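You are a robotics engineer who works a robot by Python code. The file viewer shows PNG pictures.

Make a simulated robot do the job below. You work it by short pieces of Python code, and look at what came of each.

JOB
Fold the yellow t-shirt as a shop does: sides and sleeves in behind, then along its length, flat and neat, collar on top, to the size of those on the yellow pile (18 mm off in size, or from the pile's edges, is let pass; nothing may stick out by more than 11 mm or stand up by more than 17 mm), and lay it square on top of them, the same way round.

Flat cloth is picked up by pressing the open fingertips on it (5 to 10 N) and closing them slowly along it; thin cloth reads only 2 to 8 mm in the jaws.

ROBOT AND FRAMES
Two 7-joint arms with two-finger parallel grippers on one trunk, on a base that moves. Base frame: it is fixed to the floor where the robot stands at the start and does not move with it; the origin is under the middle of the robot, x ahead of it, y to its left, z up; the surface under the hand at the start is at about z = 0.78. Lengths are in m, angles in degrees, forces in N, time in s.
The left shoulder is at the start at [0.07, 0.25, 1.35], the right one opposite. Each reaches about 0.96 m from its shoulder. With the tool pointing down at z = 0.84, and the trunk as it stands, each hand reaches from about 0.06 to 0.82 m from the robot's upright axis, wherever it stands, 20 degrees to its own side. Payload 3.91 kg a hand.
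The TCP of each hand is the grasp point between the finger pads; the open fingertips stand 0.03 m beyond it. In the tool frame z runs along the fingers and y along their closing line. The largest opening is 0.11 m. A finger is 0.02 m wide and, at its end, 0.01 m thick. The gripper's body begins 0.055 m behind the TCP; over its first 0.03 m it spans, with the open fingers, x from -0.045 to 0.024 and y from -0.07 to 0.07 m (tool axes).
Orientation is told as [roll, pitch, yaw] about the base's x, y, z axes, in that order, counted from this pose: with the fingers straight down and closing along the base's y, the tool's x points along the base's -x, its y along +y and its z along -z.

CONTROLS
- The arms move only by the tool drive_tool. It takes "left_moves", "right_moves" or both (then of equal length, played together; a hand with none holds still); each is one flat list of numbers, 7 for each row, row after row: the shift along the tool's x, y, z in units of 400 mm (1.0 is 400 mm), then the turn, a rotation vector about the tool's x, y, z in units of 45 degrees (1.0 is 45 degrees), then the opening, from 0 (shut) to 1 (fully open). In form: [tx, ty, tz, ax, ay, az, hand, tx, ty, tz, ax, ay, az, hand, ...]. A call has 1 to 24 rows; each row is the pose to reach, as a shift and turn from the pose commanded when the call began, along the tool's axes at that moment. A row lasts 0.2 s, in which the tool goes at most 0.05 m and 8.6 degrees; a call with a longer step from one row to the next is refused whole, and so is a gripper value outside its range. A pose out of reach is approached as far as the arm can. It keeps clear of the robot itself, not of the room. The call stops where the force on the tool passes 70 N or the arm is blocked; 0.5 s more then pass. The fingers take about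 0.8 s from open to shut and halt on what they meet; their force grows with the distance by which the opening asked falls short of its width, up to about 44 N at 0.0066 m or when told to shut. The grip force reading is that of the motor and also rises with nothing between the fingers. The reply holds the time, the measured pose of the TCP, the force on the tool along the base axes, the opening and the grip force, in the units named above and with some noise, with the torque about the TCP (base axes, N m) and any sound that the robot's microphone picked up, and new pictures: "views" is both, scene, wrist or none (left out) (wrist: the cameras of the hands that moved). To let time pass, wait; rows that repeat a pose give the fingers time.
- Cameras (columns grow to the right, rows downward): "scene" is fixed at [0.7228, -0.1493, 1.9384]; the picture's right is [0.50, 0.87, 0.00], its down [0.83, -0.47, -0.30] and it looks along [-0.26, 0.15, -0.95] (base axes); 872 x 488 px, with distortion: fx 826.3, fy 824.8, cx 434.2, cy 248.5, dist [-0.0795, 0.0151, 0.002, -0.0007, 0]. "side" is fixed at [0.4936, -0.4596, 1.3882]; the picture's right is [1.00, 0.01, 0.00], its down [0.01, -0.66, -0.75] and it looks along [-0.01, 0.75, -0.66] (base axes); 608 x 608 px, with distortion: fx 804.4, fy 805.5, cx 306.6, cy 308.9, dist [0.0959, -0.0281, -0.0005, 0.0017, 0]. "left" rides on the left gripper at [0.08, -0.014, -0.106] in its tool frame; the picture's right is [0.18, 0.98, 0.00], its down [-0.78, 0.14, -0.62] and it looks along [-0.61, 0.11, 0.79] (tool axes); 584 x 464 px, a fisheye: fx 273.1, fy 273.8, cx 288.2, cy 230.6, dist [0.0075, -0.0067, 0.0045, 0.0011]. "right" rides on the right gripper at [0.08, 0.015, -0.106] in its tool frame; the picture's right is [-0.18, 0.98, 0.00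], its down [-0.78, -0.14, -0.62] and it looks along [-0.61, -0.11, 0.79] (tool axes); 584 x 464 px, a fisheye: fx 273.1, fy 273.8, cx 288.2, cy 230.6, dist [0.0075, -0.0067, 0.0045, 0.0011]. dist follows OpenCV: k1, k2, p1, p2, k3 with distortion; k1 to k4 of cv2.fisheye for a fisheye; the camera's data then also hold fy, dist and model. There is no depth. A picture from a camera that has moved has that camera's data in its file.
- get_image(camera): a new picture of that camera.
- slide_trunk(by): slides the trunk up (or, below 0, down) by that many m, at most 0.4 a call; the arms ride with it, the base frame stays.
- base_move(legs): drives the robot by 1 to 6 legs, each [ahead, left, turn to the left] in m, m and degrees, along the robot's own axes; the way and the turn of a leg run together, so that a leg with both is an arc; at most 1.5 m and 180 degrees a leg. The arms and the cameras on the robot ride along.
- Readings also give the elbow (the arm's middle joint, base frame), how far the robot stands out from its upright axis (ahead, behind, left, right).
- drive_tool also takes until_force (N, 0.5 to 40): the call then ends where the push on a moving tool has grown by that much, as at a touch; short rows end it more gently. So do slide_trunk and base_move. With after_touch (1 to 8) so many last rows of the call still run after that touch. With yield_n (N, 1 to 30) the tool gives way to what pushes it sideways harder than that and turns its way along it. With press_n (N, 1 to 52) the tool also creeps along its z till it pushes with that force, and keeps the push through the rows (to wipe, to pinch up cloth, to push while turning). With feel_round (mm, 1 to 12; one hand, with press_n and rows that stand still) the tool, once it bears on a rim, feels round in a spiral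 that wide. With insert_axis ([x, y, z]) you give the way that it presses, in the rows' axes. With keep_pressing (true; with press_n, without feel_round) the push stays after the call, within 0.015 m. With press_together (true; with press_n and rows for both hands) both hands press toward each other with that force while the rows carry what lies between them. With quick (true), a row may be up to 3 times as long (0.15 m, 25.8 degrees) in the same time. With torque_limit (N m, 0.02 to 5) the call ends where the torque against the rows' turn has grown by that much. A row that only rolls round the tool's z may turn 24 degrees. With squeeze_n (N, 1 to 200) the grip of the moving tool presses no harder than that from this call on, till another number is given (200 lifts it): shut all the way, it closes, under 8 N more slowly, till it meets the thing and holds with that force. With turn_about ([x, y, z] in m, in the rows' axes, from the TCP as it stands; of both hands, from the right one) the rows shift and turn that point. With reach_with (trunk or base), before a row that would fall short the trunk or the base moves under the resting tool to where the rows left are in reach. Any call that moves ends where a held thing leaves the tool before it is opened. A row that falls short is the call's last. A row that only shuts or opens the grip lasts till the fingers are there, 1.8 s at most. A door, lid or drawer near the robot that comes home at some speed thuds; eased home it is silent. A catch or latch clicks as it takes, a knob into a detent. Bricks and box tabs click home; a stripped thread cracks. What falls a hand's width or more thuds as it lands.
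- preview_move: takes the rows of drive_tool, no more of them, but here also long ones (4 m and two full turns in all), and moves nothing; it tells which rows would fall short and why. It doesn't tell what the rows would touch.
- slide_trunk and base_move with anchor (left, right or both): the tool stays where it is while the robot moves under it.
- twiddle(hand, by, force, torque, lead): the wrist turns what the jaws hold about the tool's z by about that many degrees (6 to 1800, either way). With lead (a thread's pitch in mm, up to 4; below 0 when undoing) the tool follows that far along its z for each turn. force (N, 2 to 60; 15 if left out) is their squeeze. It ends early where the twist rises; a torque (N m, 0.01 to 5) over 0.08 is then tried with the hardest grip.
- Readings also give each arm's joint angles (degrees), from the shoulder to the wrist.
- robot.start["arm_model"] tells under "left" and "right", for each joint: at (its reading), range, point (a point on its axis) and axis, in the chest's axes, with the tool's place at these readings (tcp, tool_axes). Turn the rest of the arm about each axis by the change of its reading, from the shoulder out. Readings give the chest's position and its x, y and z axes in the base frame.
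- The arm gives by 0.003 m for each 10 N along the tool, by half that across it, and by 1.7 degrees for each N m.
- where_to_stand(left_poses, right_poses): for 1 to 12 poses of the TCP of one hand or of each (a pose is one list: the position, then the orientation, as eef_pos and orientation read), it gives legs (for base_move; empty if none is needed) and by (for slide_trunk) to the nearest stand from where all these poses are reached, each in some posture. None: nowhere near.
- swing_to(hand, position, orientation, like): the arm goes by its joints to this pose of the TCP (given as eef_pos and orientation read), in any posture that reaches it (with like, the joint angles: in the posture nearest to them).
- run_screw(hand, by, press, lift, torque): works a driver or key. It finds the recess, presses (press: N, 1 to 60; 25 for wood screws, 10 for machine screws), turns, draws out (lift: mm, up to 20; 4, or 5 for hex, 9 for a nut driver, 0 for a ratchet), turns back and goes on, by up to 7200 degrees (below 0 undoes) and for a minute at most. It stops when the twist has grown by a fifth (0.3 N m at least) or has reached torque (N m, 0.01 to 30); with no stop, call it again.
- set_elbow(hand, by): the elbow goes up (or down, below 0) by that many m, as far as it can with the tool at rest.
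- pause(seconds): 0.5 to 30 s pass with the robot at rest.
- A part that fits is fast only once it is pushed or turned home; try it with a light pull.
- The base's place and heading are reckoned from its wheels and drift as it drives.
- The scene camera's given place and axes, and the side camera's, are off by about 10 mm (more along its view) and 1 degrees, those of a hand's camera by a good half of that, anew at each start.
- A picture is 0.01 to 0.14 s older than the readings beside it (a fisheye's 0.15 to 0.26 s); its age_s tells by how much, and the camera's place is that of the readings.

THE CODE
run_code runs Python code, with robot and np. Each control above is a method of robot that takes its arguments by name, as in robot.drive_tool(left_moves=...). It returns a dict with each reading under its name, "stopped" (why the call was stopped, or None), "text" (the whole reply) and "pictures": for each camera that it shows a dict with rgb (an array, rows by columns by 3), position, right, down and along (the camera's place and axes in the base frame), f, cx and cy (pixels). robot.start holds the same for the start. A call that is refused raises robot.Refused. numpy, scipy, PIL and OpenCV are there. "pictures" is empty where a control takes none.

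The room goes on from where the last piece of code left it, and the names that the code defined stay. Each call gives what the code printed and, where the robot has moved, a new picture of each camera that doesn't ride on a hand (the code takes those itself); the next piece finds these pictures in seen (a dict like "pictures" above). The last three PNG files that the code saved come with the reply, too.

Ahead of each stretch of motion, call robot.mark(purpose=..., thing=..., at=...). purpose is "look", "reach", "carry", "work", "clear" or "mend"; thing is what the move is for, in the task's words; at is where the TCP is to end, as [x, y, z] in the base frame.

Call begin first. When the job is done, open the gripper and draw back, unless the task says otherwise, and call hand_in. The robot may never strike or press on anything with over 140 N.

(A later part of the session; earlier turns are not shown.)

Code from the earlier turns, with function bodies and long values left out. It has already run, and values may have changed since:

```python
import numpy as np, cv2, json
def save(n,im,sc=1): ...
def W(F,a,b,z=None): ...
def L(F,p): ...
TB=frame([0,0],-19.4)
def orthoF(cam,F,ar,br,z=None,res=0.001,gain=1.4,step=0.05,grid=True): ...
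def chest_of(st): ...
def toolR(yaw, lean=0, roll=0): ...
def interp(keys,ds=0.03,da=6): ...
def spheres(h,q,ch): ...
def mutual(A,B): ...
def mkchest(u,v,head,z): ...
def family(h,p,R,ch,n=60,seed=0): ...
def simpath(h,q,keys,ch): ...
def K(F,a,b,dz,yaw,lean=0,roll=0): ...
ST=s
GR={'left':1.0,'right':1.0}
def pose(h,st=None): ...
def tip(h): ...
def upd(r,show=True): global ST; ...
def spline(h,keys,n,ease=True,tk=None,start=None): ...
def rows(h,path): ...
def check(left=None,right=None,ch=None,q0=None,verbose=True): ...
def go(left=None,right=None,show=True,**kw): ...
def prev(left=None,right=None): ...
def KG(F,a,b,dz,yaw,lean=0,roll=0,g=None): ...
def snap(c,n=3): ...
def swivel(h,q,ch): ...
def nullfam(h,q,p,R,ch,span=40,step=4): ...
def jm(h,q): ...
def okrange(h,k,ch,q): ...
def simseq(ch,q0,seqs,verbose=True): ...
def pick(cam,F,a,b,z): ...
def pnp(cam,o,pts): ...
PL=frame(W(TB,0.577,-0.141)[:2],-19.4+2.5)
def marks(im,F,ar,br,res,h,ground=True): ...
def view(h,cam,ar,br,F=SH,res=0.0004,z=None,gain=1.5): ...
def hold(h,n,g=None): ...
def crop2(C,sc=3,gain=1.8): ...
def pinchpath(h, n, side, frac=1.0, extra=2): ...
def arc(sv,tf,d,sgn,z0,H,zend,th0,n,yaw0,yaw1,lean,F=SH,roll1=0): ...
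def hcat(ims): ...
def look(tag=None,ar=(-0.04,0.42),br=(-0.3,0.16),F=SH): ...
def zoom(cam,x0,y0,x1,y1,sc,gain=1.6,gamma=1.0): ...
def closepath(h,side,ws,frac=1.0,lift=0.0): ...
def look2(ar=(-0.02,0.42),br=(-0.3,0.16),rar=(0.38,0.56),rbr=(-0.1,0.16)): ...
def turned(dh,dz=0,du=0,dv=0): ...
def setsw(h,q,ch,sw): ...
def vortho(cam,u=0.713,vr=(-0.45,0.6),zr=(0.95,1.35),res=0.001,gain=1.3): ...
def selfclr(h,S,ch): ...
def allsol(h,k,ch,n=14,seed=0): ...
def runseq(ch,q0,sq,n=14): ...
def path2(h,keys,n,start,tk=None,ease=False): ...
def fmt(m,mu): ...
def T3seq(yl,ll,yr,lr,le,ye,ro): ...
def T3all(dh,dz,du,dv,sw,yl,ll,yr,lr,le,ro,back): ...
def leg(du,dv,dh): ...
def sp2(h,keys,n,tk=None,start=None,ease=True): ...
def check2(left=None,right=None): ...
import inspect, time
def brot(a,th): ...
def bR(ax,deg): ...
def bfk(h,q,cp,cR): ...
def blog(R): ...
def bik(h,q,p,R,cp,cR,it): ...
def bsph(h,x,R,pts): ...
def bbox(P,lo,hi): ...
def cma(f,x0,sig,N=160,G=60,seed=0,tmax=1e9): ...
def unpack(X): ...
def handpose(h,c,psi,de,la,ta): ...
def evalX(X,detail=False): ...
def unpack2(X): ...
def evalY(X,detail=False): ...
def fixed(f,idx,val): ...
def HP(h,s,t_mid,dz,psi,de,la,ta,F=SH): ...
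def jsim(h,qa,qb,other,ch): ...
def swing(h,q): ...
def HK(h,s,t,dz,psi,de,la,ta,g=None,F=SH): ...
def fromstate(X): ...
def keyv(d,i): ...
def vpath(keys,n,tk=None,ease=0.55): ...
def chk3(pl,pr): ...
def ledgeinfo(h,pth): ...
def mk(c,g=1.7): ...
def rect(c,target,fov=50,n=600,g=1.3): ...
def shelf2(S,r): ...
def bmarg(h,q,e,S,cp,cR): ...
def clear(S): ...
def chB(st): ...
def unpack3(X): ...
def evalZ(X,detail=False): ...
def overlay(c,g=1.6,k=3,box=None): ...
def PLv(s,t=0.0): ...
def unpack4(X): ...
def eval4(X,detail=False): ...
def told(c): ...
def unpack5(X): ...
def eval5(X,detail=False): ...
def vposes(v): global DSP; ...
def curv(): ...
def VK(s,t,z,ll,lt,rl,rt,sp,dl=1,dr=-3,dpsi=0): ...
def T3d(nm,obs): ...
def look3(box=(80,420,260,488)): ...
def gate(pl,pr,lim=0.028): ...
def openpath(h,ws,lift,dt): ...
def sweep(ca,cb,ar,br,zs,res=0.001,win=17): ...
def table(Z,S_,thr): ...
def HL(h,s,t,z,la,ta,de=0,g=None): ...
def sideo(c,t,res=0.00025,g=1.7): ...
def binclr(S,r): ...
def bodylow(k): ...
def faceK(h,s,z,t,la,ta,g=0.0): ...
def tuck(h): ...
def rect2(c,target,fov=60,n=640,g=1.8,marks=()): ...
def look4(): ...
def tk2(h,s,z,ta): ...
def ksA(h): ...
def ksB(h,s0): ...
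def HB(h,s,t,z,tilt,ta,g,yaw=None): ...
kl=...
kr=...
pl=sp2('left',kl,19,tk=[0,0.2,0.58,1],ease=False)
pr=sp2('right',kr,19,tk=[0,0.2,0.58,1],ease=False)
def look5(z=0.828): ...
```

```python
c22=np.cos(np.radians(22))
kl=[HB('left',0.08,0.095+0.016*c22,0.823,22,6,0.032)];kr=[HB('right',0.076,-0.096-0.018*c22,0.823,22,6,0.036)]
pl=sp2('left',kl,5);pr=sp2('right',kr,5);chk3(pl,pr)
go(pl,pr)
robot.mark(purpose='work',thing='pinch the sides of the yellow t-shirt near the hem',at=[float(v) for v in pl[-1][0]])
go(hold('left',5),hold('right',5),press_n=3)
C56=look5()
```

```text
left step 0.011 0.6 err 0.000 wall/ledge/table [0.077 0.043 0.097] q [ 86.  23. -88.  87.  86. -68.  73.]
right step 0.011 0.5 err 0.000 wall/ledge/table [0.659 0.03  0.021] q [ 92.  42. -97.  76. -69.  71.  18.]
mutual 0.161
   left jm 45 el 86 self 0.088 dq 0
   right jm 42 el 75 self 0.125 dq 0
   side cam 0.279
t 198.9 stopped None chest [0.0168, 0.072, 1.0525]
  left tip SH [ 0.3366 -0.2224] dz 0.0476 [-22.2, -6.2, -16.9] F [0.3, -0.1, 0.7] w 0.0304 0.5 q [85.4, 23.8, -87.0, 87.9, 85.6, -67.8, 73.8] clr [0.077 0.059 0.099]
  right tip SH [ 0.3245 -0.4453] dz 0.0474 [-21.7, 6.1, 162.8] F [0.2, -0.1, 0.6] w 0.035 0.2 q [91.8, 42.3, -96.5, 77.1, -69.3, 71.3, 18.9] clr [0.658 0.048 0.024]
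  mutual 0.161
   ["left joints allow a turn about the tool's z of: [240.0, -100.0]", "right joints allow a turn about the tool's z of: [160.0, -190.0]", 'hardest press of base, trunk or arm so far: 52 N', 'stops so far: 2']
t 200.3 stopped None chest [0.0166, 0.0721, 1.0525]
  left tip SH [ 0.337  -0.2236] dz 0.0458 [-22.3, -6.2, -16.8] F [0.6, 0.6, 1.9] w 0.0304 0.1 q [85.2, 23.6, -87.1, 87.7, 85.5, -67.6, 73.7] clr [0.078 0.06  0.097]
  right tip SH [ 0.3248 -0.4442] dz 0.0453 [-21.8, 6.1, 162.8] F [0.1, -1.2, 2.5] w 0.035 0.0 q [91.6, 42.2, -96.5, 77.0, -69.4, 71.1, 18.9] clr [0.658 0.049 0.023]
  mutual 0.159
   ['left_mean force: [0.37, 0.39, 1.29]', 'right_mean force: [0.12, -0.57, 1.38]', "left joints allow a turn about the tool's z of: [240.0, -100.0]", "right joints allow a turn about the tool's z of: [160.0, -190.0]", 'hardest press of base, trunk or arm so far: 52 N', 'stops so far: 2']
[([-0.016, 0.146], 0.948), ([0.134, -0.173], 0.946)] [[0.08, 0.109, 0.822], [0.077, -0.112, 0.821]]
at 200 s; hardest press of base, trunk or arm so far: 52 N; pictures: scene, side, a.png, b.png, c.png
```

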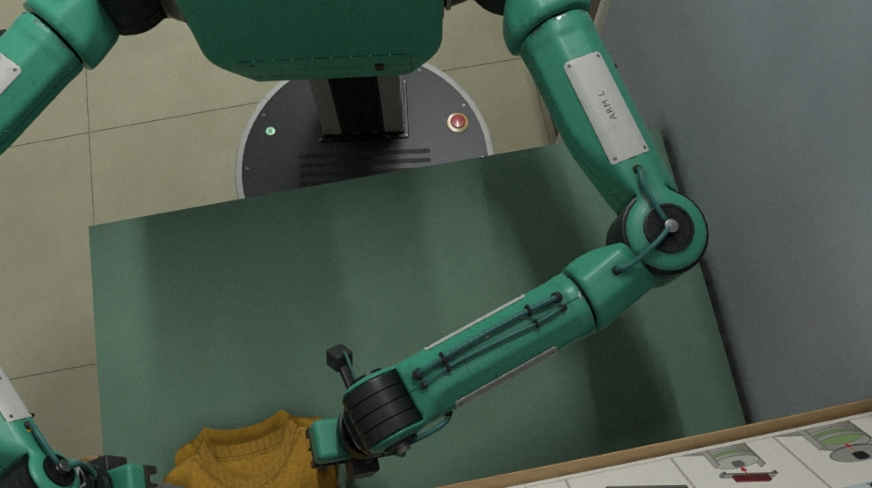

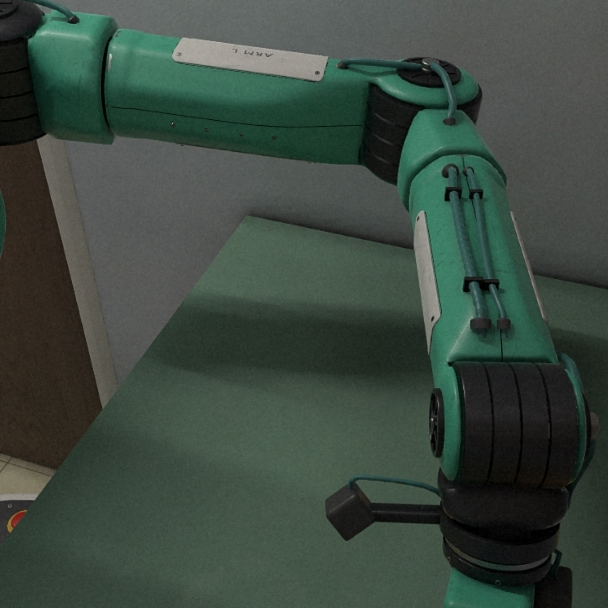

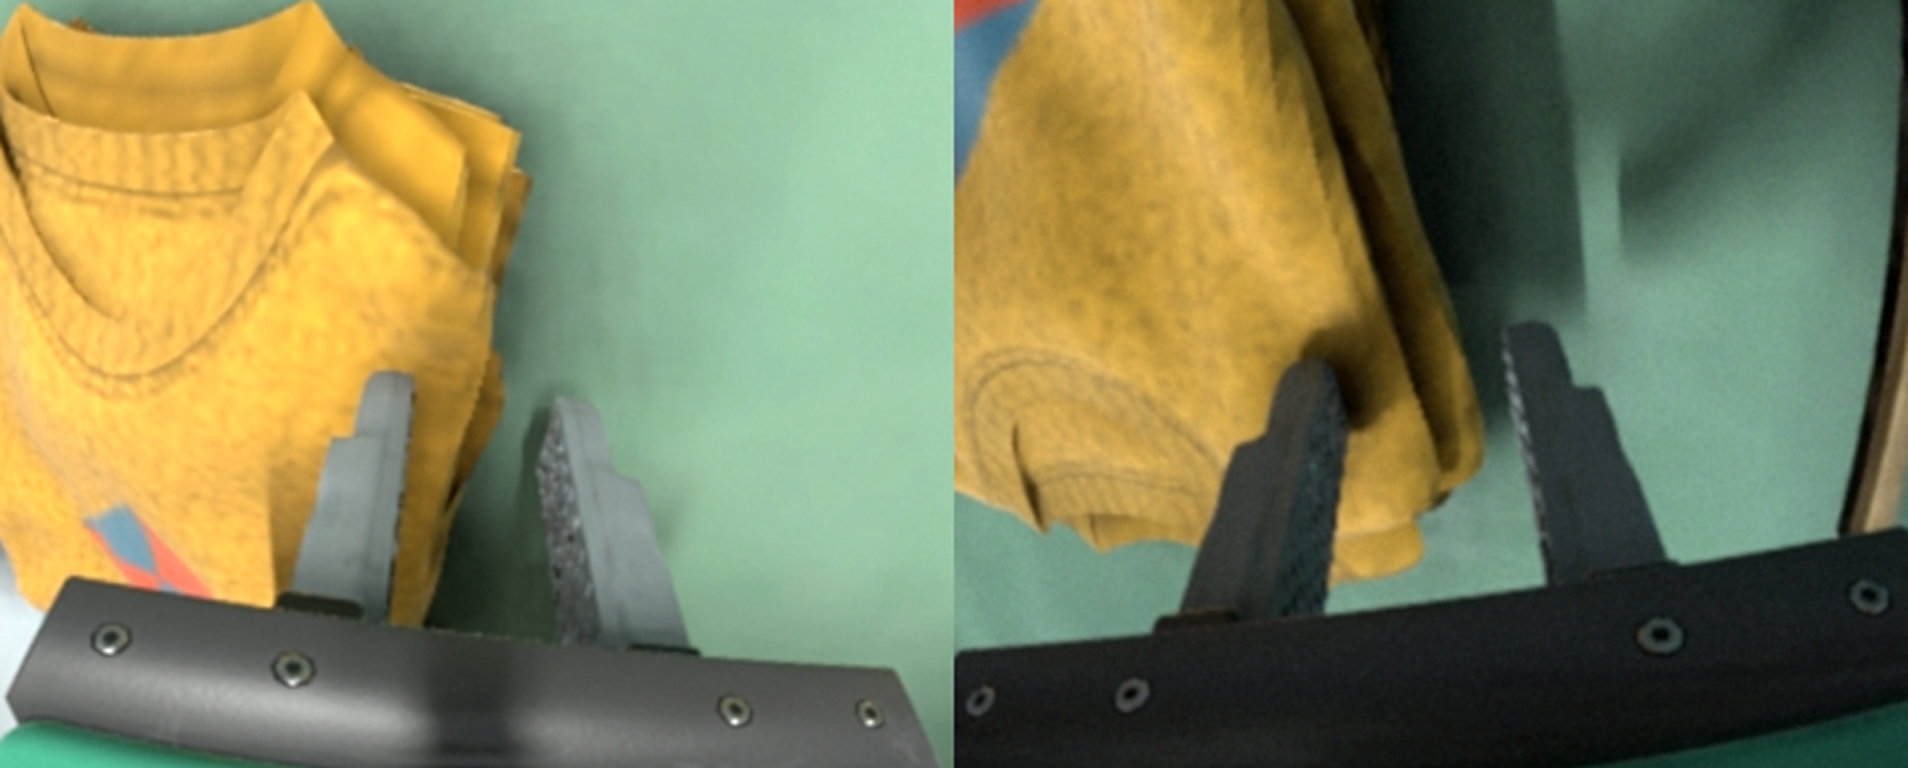

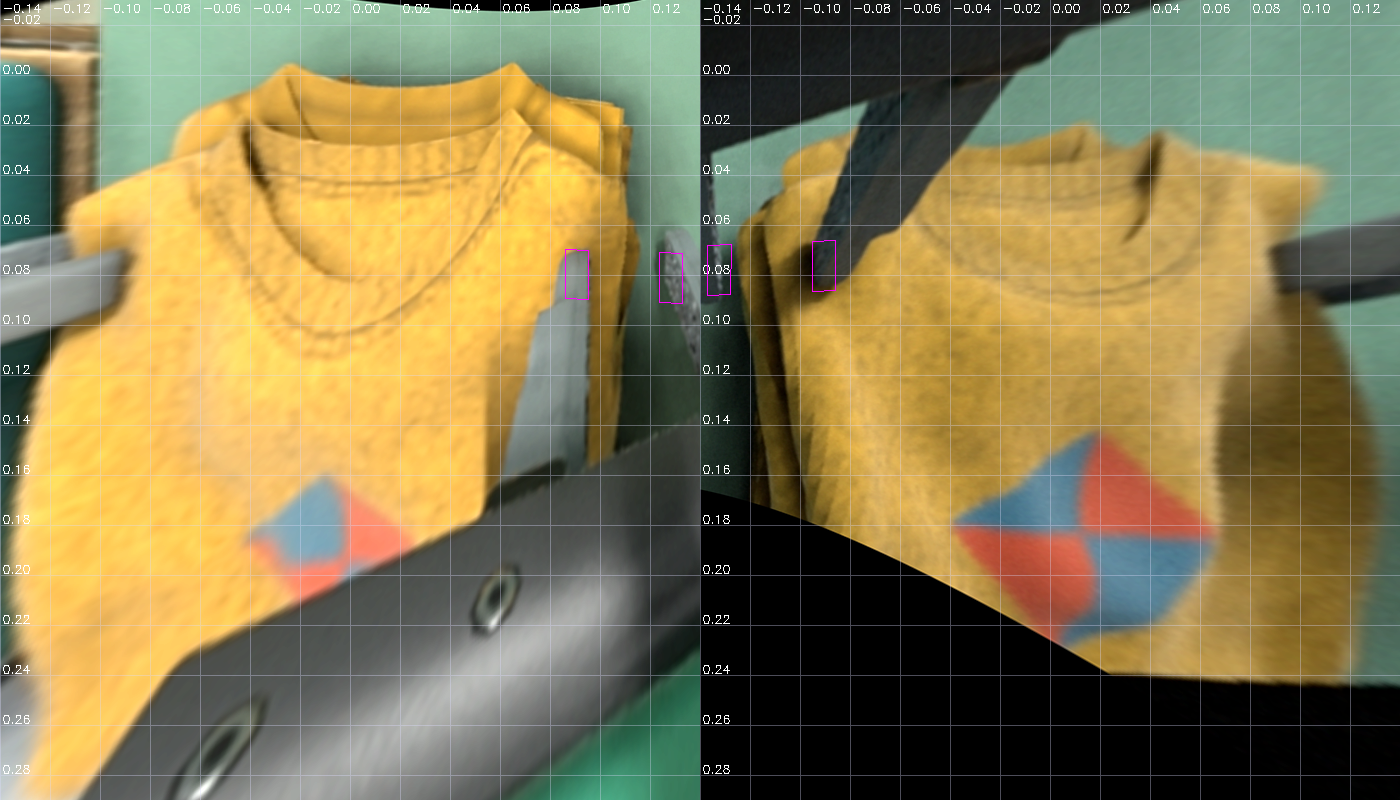

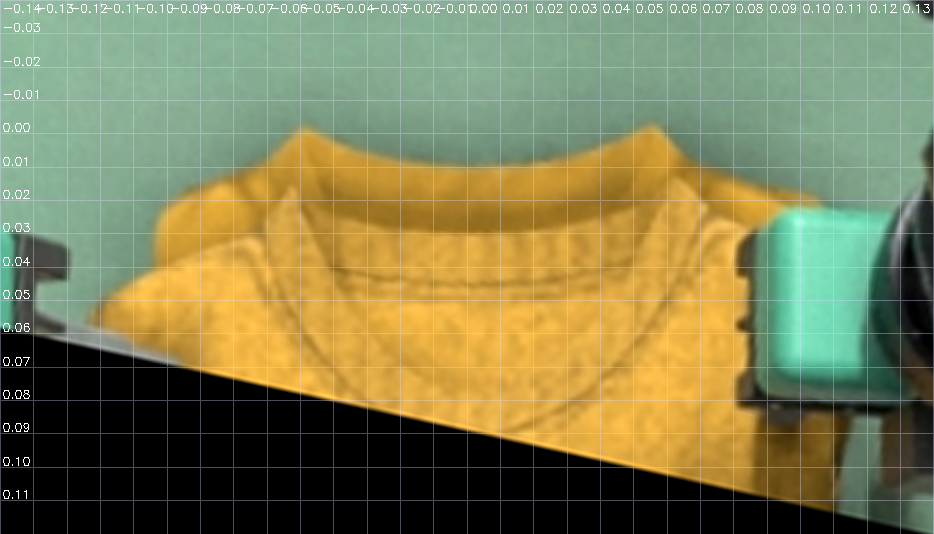

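```python
C=look5()
for h in('left','right'):
    p,R=pose(h)
    ty=np.array(L(PL,p+R[:,1]*0.01))-np.array(L(PL,p))
    print(h,'tool y in PL',np.round(ty*100,2),'z',R[2,1],ST[h+'_grip_width'],ST[h+'_force'],ST[h+'_mean force'])
```

```text
[([-0.016, 0.146], 0.948), ([0.134, -0.173], 0.946)] [[0.08, 0.109, 0.822], [0.077, -0.112, 0.821]]
left tool y in PL [0.04 0.93] z -0.3772367067809931 0.0304 [0.6, 0.6, 1.9] [0.37, 0.39, 1.29]
right tool y in PL [ 0.03 -0.93] z -0.36926513011821854 0.035 [0.1, -1.2, 2.5] [0.12, -0.57, 1.38]
at 200 s; hardest press of base, trunk or arm so far: 52 N; pictures: a.png, b.png, c.png
```

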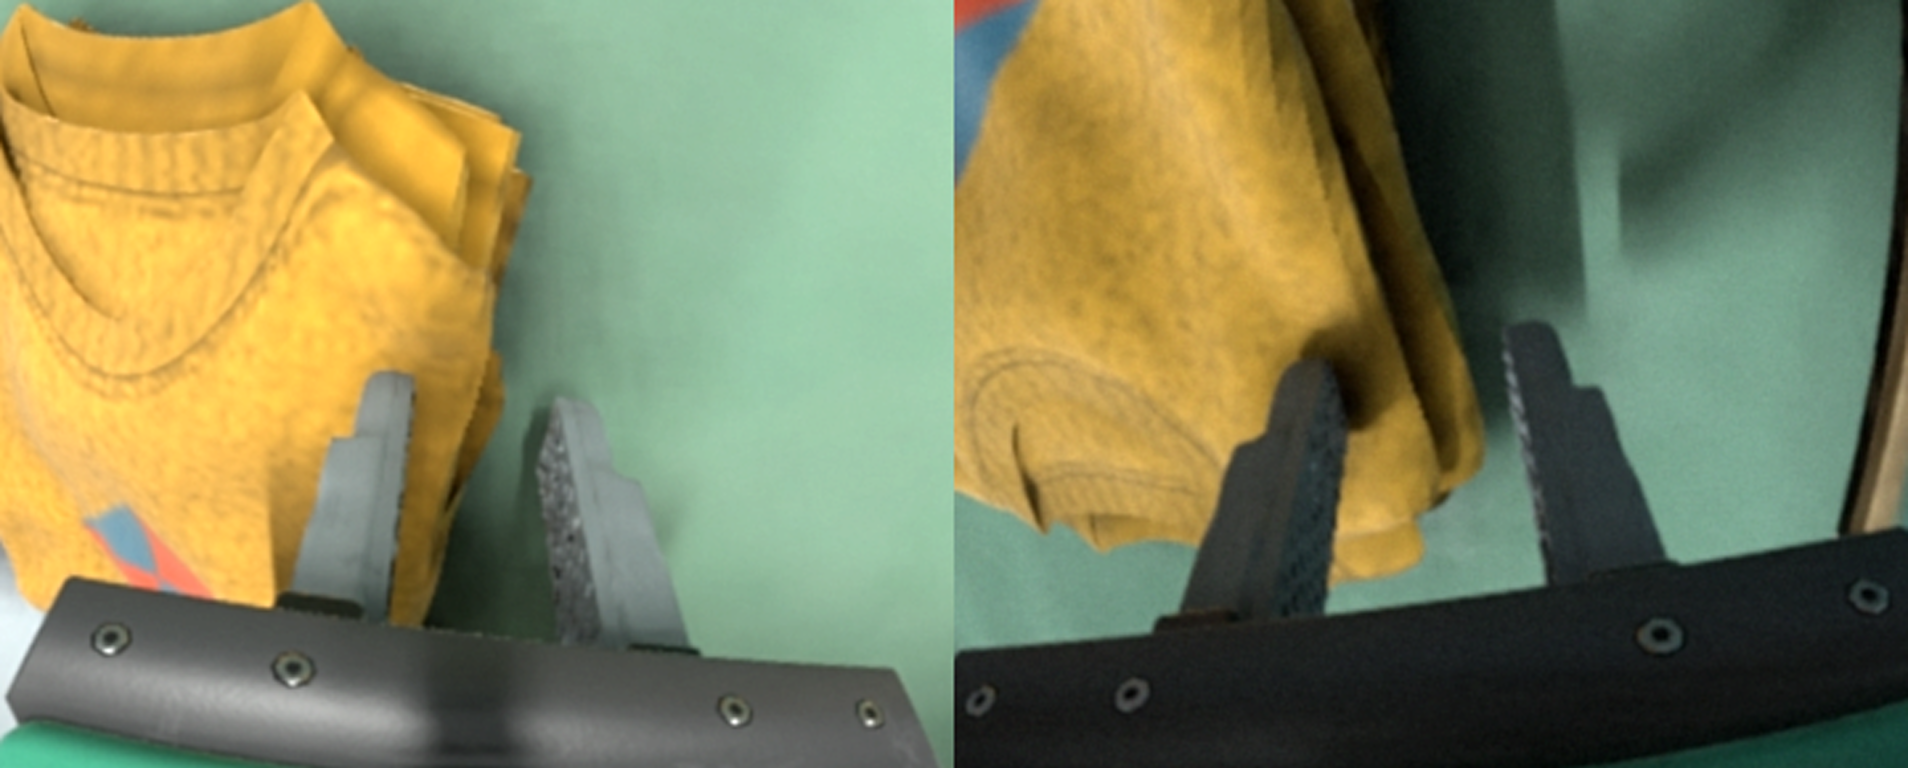

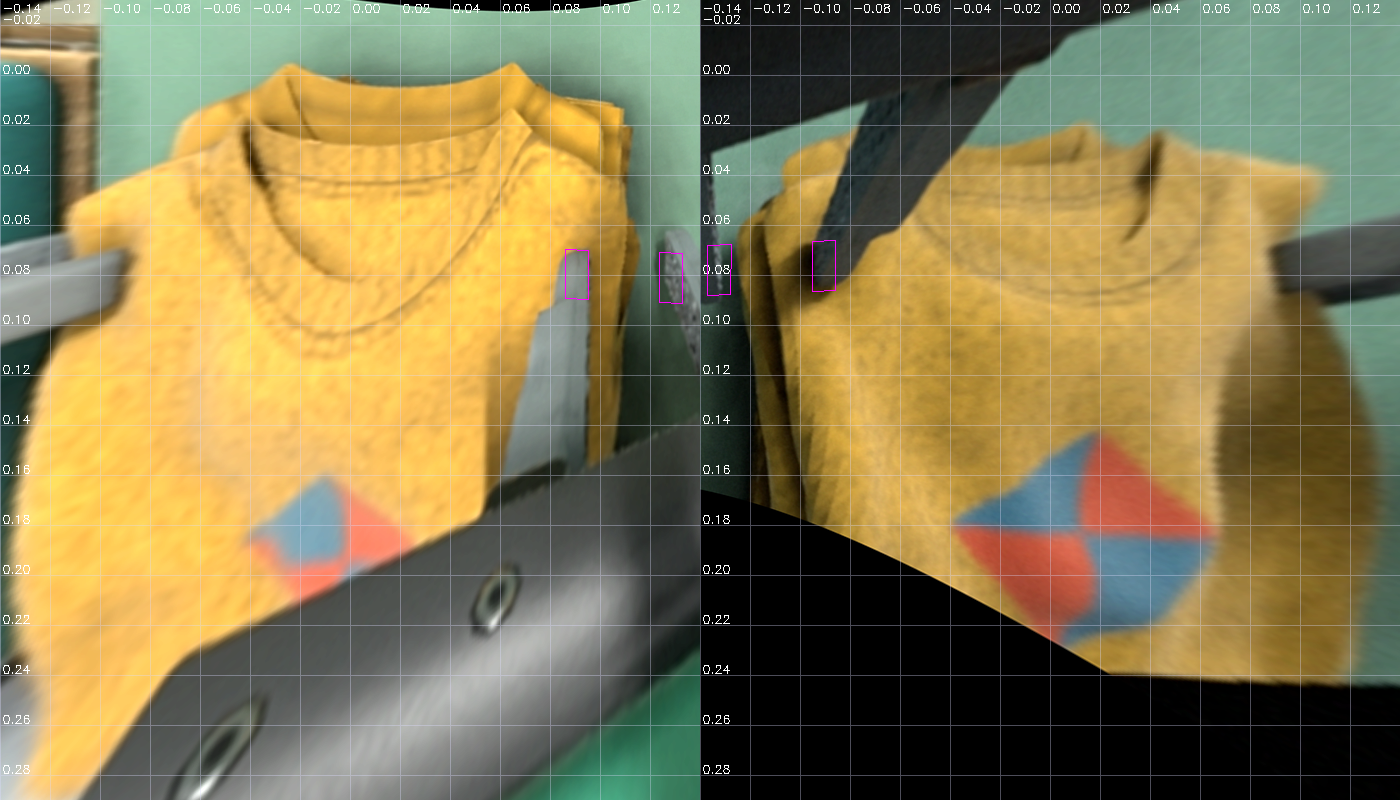

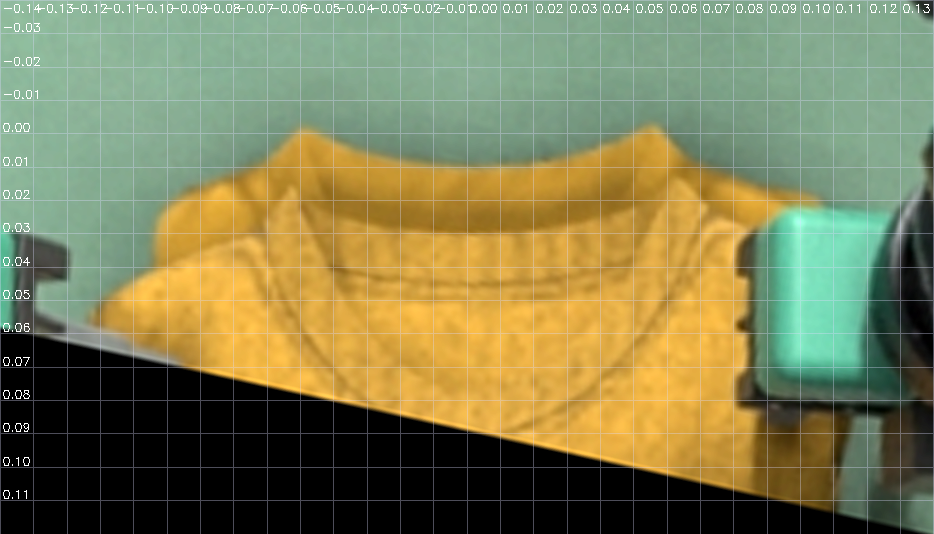

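```python
print(PL,TB)
for s,t in [(0,0),(0.08,-0.2),(0.08,0.2),(0.24,0)]:
    print(s,t,np.round(L(TB,W(PL,s,t,0.8)),3))
def inner_tip(h,p,R,w): return p+0.03*R[:,2]-R[:,1]*w/2
def outer_tip(h,p,R,w): return p+0.03*R[:,2]+R[:,1]*w/2
for h in('left','right'):
    p,R=pose(h);w=ST[h+'_grip_width']
    for f in(inner_tip,outer_tip):
        q=f(h,p,R,w);print(h,f.__name__,np.round([*L(PL,q),q[2]],4))
    for tl in(22,30,36):
        p_,R_,_=HB(h,0.08,0.10 if h=='left' else -0.10,0.825,tl,6,0)
        cs=[p_+R_@np.array([x,y,z]) for x in(-0.045,0.024) for y in(0.07,) for z in(-0.055,-0.085)]
        print('  ',tl,[np.round([*L(TB,c),c[2]],3).tolist() for c in cs])
S=snap('side',3);save('a.png',np.clip(S['rgb']*1.5,0,255).astype(np.uint8),1.6)
S=snap('scene',3);save('b.png',np.clip(S['rgb']*1.3,0,255).astype(np.uint8),1.6)
```

```text
{'o': array([ 0.48819817, -0.32671019]), 'e1': array([ 0.95681358, -0.29070219]), 'e2': array([0.29070219, 0.95681358]), 'deg': -16.9} {'o': array([-0.00920659, -0.00205882]), 'e1': array([ 0.94322266, -0.33216113]), 'e2': array([0.33216113, 0.94322266]), 'deg': -19.4}
0 0 [ 0.577 -0.141]
0.08 -0.2 [ 0.666 -0.337]
0.08 0.2 [0.648 0.062]
0.24 0 [ 0.817 -0.131]
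left inner_tip [0.0797 0.0954 0.8273]
left outer_tip [0.0809 0.1235 0.8159]
   22 [[0.688, 0.061, 0.882], [0.684, 0.072, 0.91], [0.619, 0.058, 0.875], [0.616, 0.069, 0.902]]
   30 [[0.689, 0.067, 0.868], [0.685, 0.082, 0.894], [0.62, 0.064, 0.861], [0.617, 0.079, 0.887]]
   36 [[0.69, 0.071, 0.857], [0.686, 0.088, 0.881], [0.621, 0.068, 0.85], [0.618, 0.085, 0.874]]
right inner_tip [ 0.0764 -0.0953  0.8276]
right outer_tip [ 0.0776 -0.1278  0.8146]
   22 [[0.615, -0.336, 0.873], [0.613, -0.348, 0.9], [0.684, -0.333, 0.88], [0.681, -0.345, 0.907]]
   30 [[0.617, -0.343, 0.859], [0.615, -0.358, 0.885], [0.686, -0.34, 0.866], [0.684, -0.355, 0.892]]
   36 [[0.618, -0.346, 0.848], [0.617, -0.364, 0.872], [0.687, -0.343, 0.855], [0.685, -0.361, 0.879]]
at 200 s; hardest press of base, trunk or arm so far: 52 N; pictures: a.png, b.png
```

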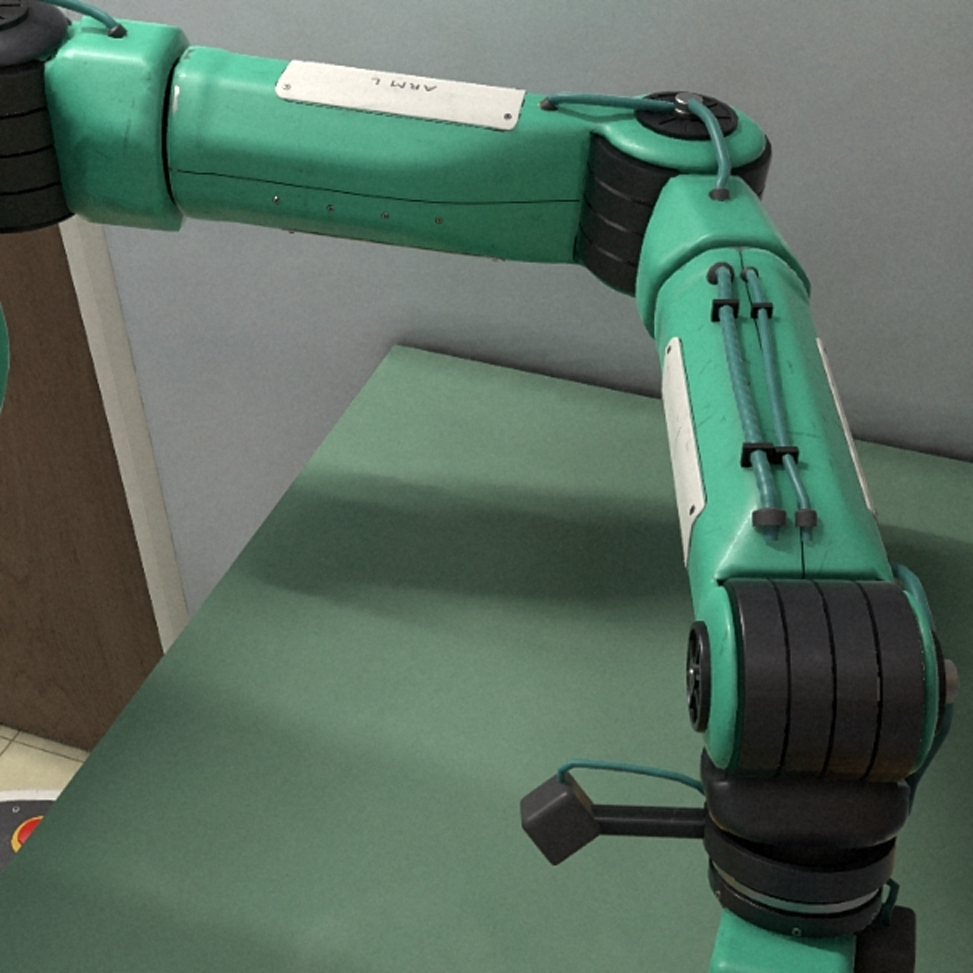

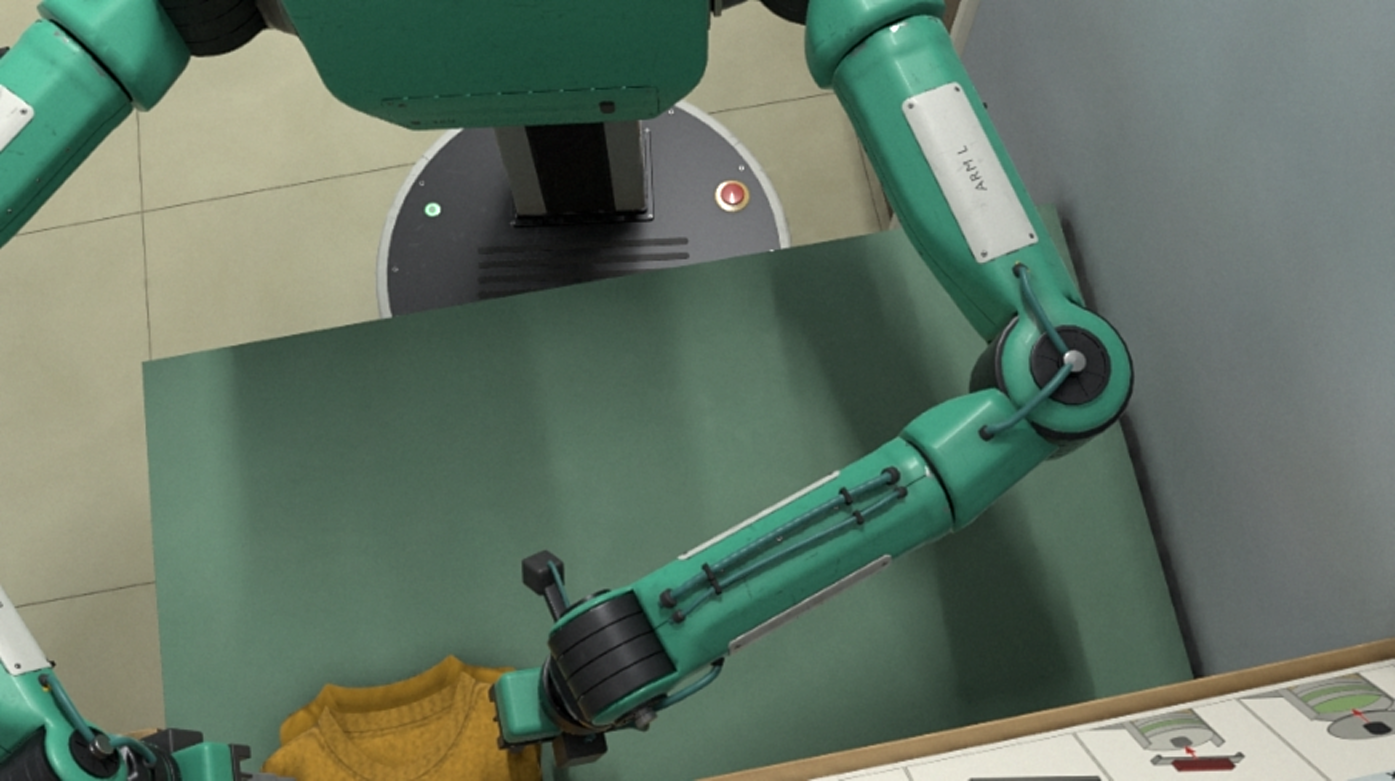

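```python
def HI(h,s,t,z,tilt,ta,w,yaw=None):
    # pose with the inner fingertip's face edge at (s,t,z)
    p,R,_=HB(h,s,t,z,tilt,ta,w,yaw)
    sg=1 if (R[:2,1]@PL['e2'])*(1 if h=='left' else -1)>0 else -1
    return (p+sg*R[:,1]*max(w,0.004)/2,R,w)
P={}
for h,sg in(('left',1),('right',-1)):
    p,R=pose(h);w0=ST[h+'_grip_width'];GR[h]=w0/0.11
    q=inner_tip(h,p,R,w0);s0,t0=L(PL,q)
    fr=np.array([0.04,0.14,0.27,0.4,0.53,0.66,0.78,0.9,1,1,1])
    tl=22+8*np.clip(np.arange(1,12)/6,0,1)
    P[h]=[HI(h,s0,t0+sg*0.002*f,q[2]-0.0018*min(1,(i+1)/2),tl[i],6,w0*(1-f)) for i,f in enumerate(fr)]
    print(h,[np.round([L(PL,outer_tip(h,k[0],k[1],max(k[2],0.004)))[1],outer_tip(h,k[0],k[1],max(k[2],0.004))[2]],4).tolist() for k in P[h]])
chk3(P['left'],P['right'])
ok=gate(P['left'],P['right'])
ch=chest_of(ST);Q=simpath('left',ST['left_joint angles'],[k[:2] for k in P['left']],ch)[0]
wl=min(clear(spheres('left',q,ch))[0] for q in Q);print('wall',wl)
if ok and wl>0.035:
    robot.mark(purpose='reach',thing='side edges of the folded yellow t-shirt',at=[float(x) for x in P['left'][-1][0]])
    go(P['left'],P['right'])
    C=look5()
```

```text
left [[0.1222, 0.8149], [0.1194, 0.8147], [0.1158, 0.8159], [0.1124, 0.8172], [0.109, 0.8187], [0.1056, 0.8204], [0.1027, 0.8222], [0.1006, 0.8236], [0.1008, 0.8236], [0.1008, 0.8236], [0.1008, 0.8236]]
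right [[-0.1262, 0.8134], [-0.1229, 0.8133], [-0.1188, 0.8146], [-0.1148, 0.8162], [-0.1108, 0.8179], [-0.1069, 0.8198], [-0.1035, 0.8219], [-0.1006, 0.8238], [-0.1008, 0.8238], [-0.1008, 0.8238], [-0.1008, 0.8238]]
left step 0.002 1.3 err 0.000 wall/ledge/table [0.065 0.059 0.086] q [ 82.  25. -84.  88.  87. -62.  71.]
right step 0.002 1.6 err 0.000 wall/ledge/table [0.658 0.05  0.011] q [ 88.  42. -93.  74. -63.  71.  14.]
mutual 0.164
   left jm 46 el 86 self 0.089 dq 1
   right jm 43 el 73 self 0.125 dq 1
   side cam 0.319
shelf 0.050 joint margin 44
wall 0.06515139996719393
t 207.5 stopped None chest [0.0165, 0.0722, 1.0525]
  left tip SH [ 0.3363 -0.2339] dz 0.0481 [-29.8, -5.7, -16.9] F [0.7, 1.4, 1.7] w 0.0029 4.6 q [82.2, 25.4, -84.2, 88.6, 86.3, -62.1, 71.4] clr [0.066 0.065 0.089]
  right tip SH [ 0.3247 -0.4322] dz 0.0499 [-29.9, 5.8, 163.1] F [0.2, -2.1, 3.5] w 0.0033 43.6 q [88.5, 42.8, -92.7, 75.1, -63.0, 71.2, 14.2] clr [0.658 0.054 0.017]
  mutual 0.169
   ['left_mean force: [0.81, 1.3, 1.72]', 'right_mean force: [0.19, -2.15, 3.53]', "left joints allow a turn about the tool's z of: [240.0, -100.0]", "right joints allow a turn about the tool's z of: [180.0, -190.0]", 'hardest press of base, trunk or arm so far: 52 N', 'stops so far: 2']
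[([-0.015, 0.153], 0.945), ([0.135, -0.176], 0.94)] [[0.08, 0.099, 0.824], [0.076, -0.1, 0.826]]
at 208 s; hardest press of base, trunk or arm so far: 52 N; pictures: scene, side, a.png, b.png, c.png
```

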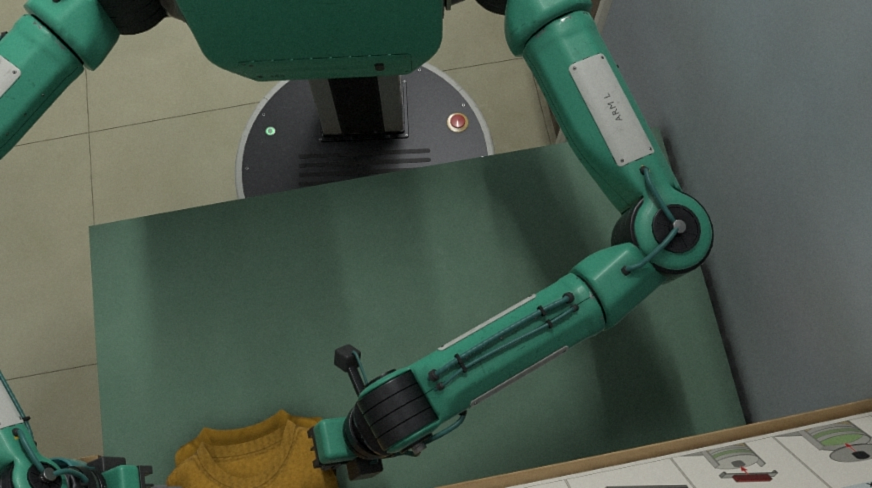

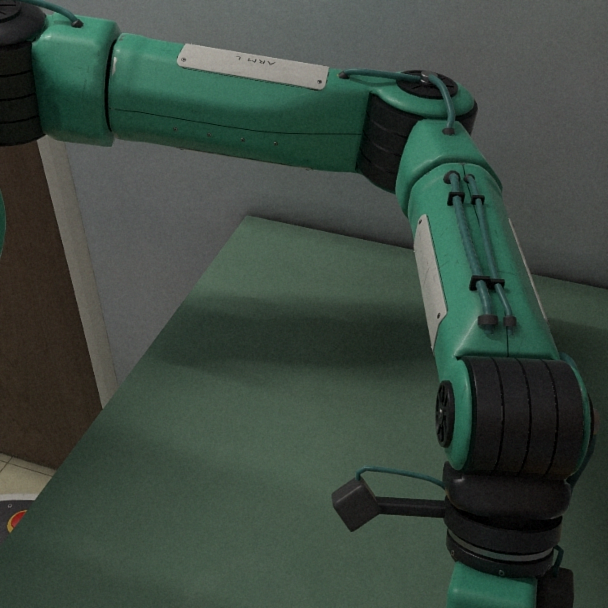

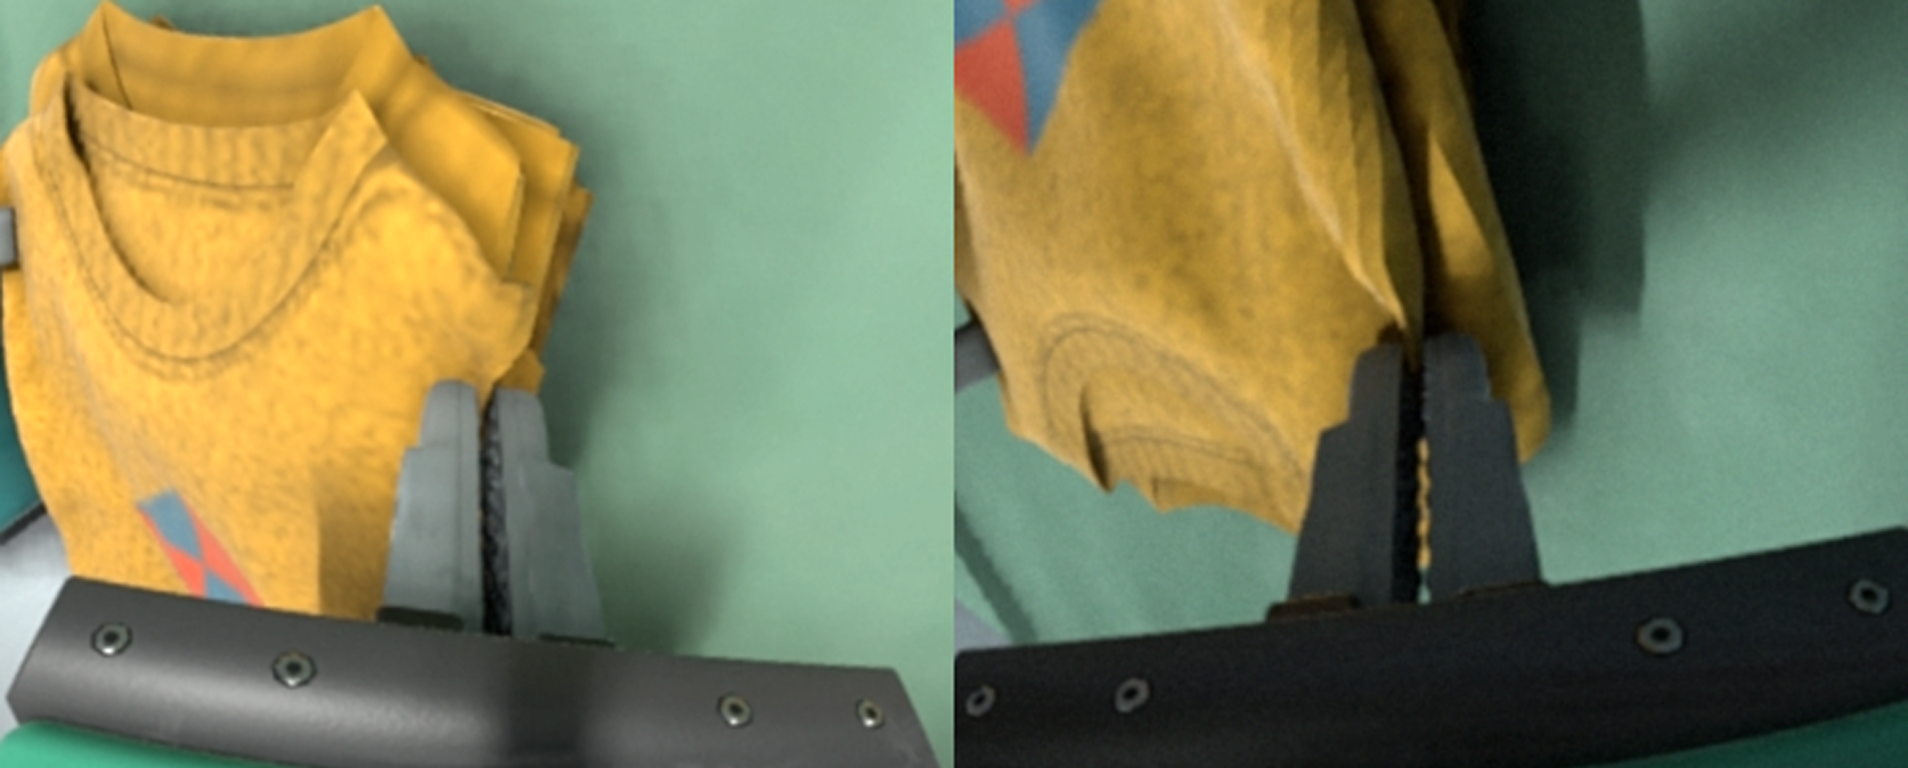

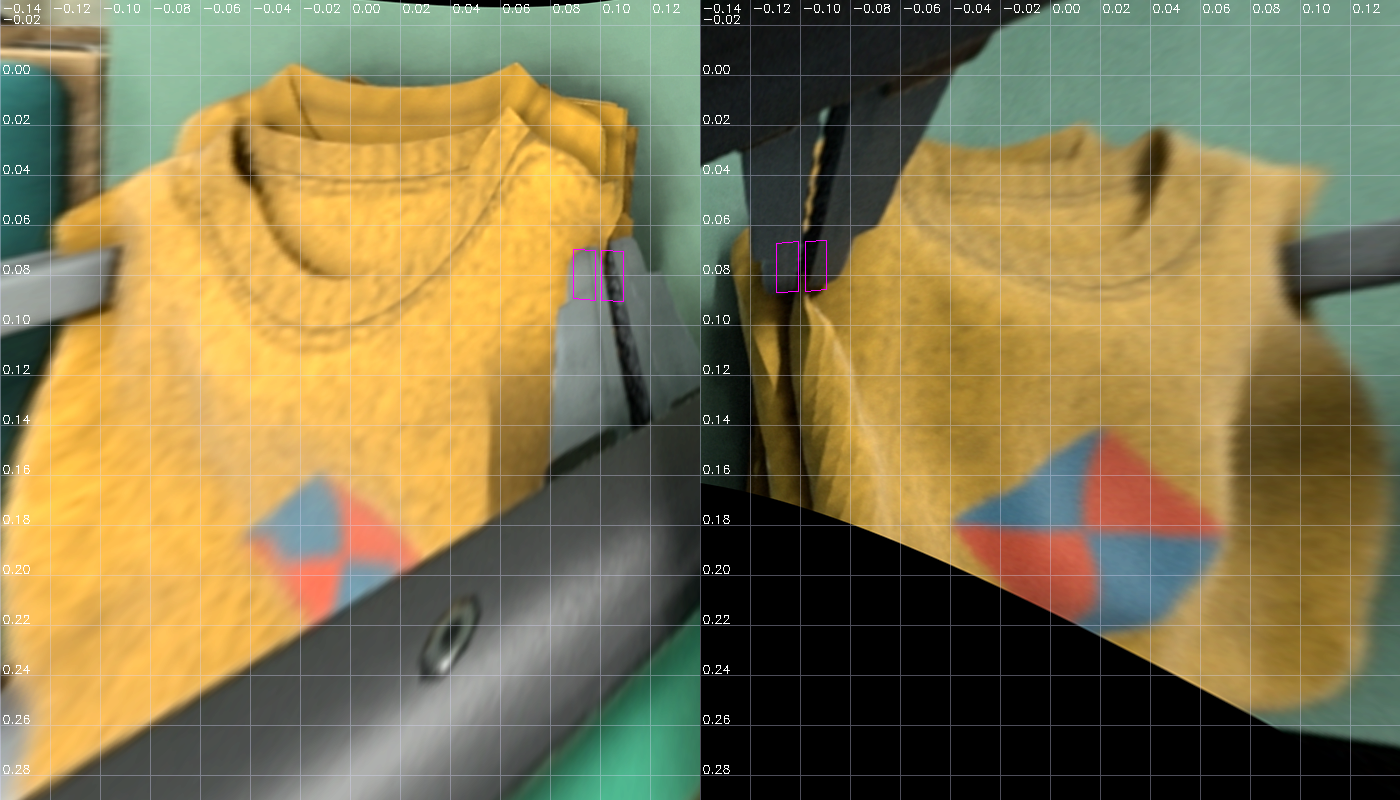

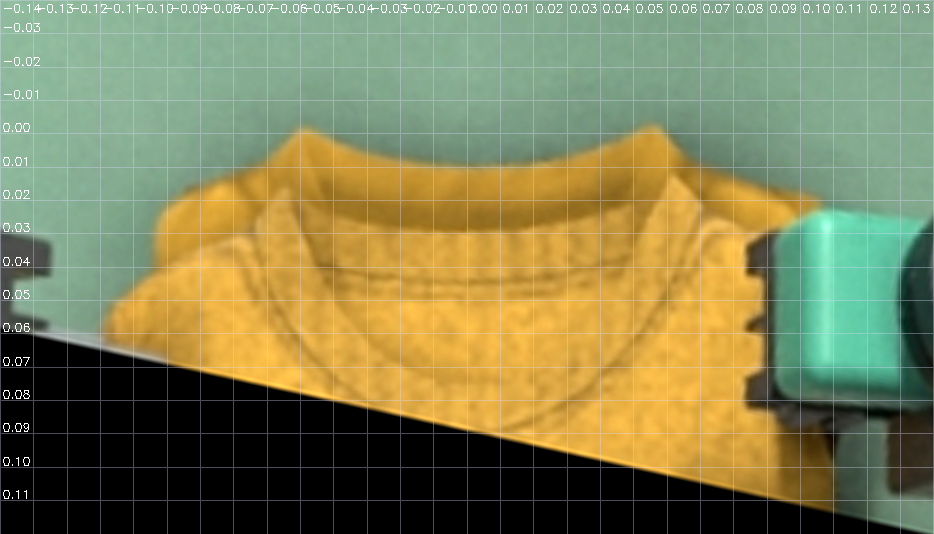

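```python
C={c:snap(c,6) for c in('left','right')}
save('a.png',np.clip(np.hstack([C['left']['rgb'][110:270,230:380],C['right']['rgb'][90:250,210:360]*1.35])*1.9,0,255).astype(np.uint8),6)
r=robot.get_image(camera='left');print(r['text'][:900])
```

```text
taken
at 208 s; hardest press of base, trunk or arm so far: 52 N; pictures: a.png
```

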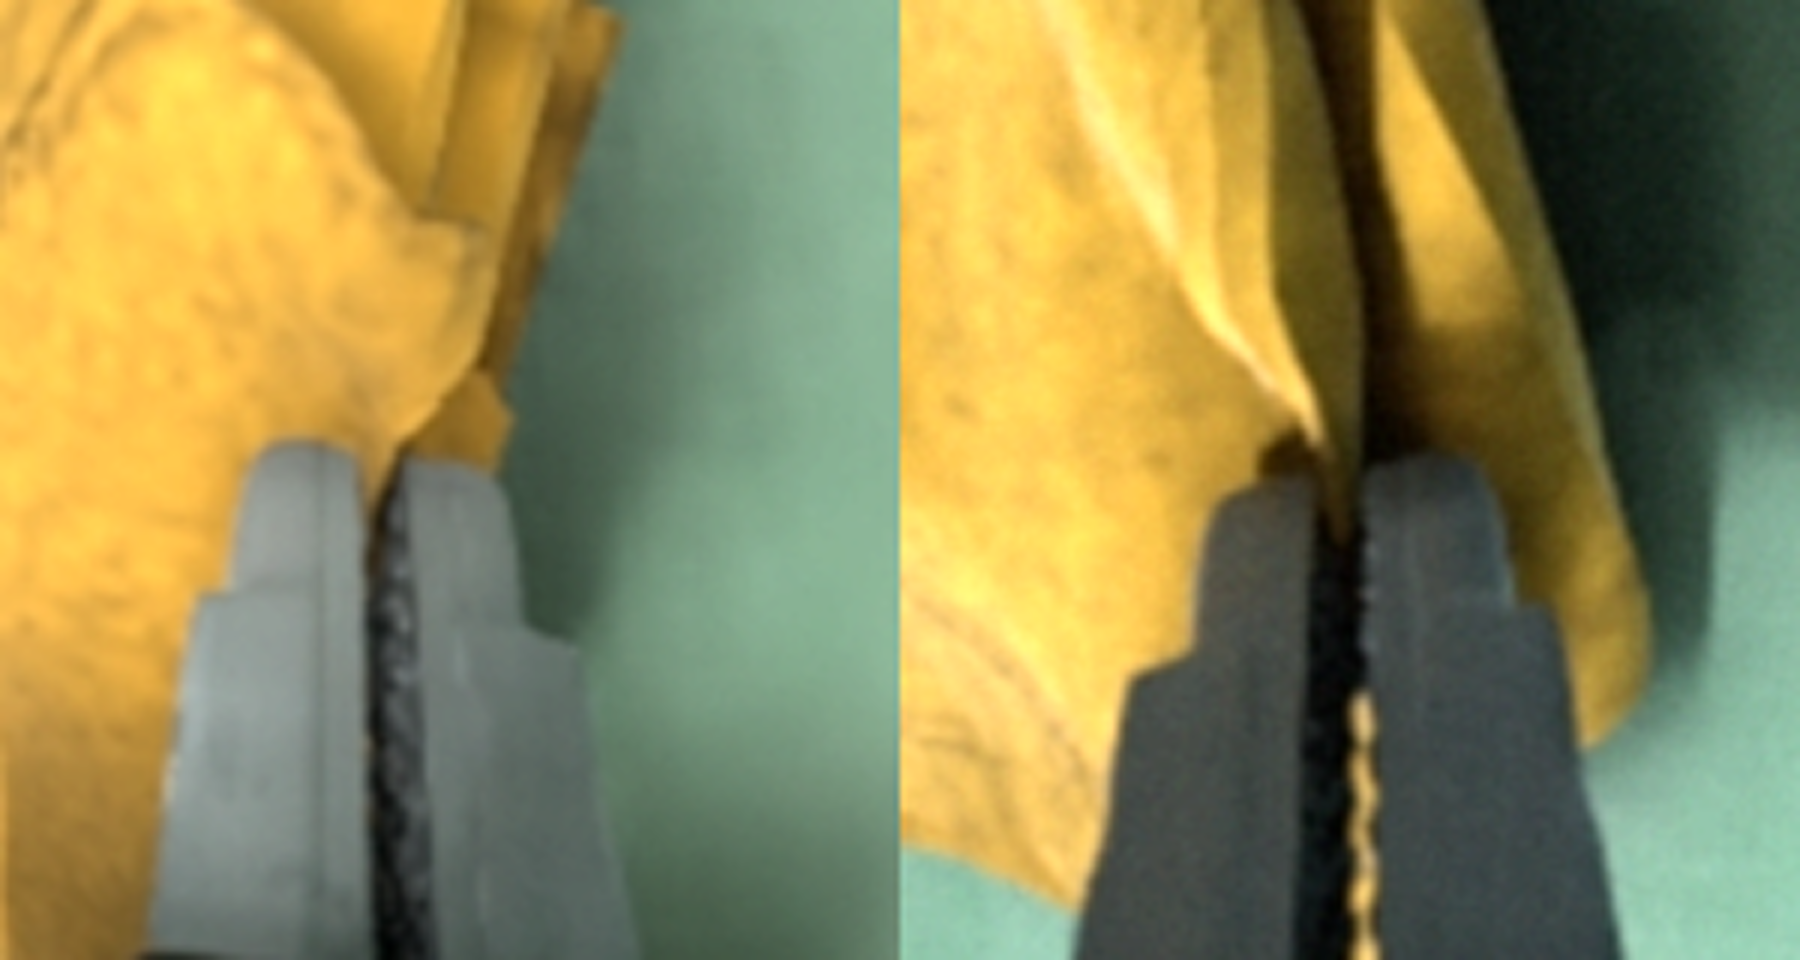

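```python
kl=HB('left',0.079,0.088,0.8255,30,6,0.0);kr=HB('right',0.075,-0.086,0.826,30,6,0.0)
pl=sp2('left',[kl],6);pr=sp2('right',[kr],6)
pl+=[pl[-1]]*2;pr+=[pr[-1]]*2
robot.mark(purpose='work',thing='square the folded yellow t-shirt on the pile',at=[float(x) for x in kl[0]])
go(pl,pr)
C=look5()
```

```text
t 209.3 stopped None chest [0.0162, 0.0719, 1.0528]
  left tip SH [ 0.3346 -0.245 ] dz 0.0502 [-29.7, -6.2, -17.0] F [1.1, 1.8, 2.4] w 0.002 44.1 q [82.4, 24.0, -84.2, 87.9, 85.6, -62.1, 72.1] clr [0.076 0.065 0.092]
  right tip SH [ 0.3237 -0.4222] dz 0.0513 [-29.7, 5.8, 163.0] F [-1.4, -7.3, 5.9] w 0.0033 44.4 q [88.8, 42.4, -92.9, 76.3, -63.7, 70.5, 15.9] clr [0.659 0.053 0.024]
  mutual 0.146
   ['left_mean force: [1.22, 1.93, 2.6]', 'right_mean force: [-1.18, -7.27, 6.06]', "left joints allow a turn about the tool's z of: [240.0, -100.0]", "right joints allow a turn about the tool's z of: [180.0, -190.0]", 'hardest press of base, trunk or arm so far: 52 N', 'stops so far: 2']
[([-0.017, 0.142], 0.946), ([0.134, -0.166], 0.942)] [[0.079, 0.088, 0.826], [0.075, -0.09, 0.827]]
at 210 s; hardest press of base, trunk or arm so far: 52 N; pictures: scene, side, a.png, b.png, c.png
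```

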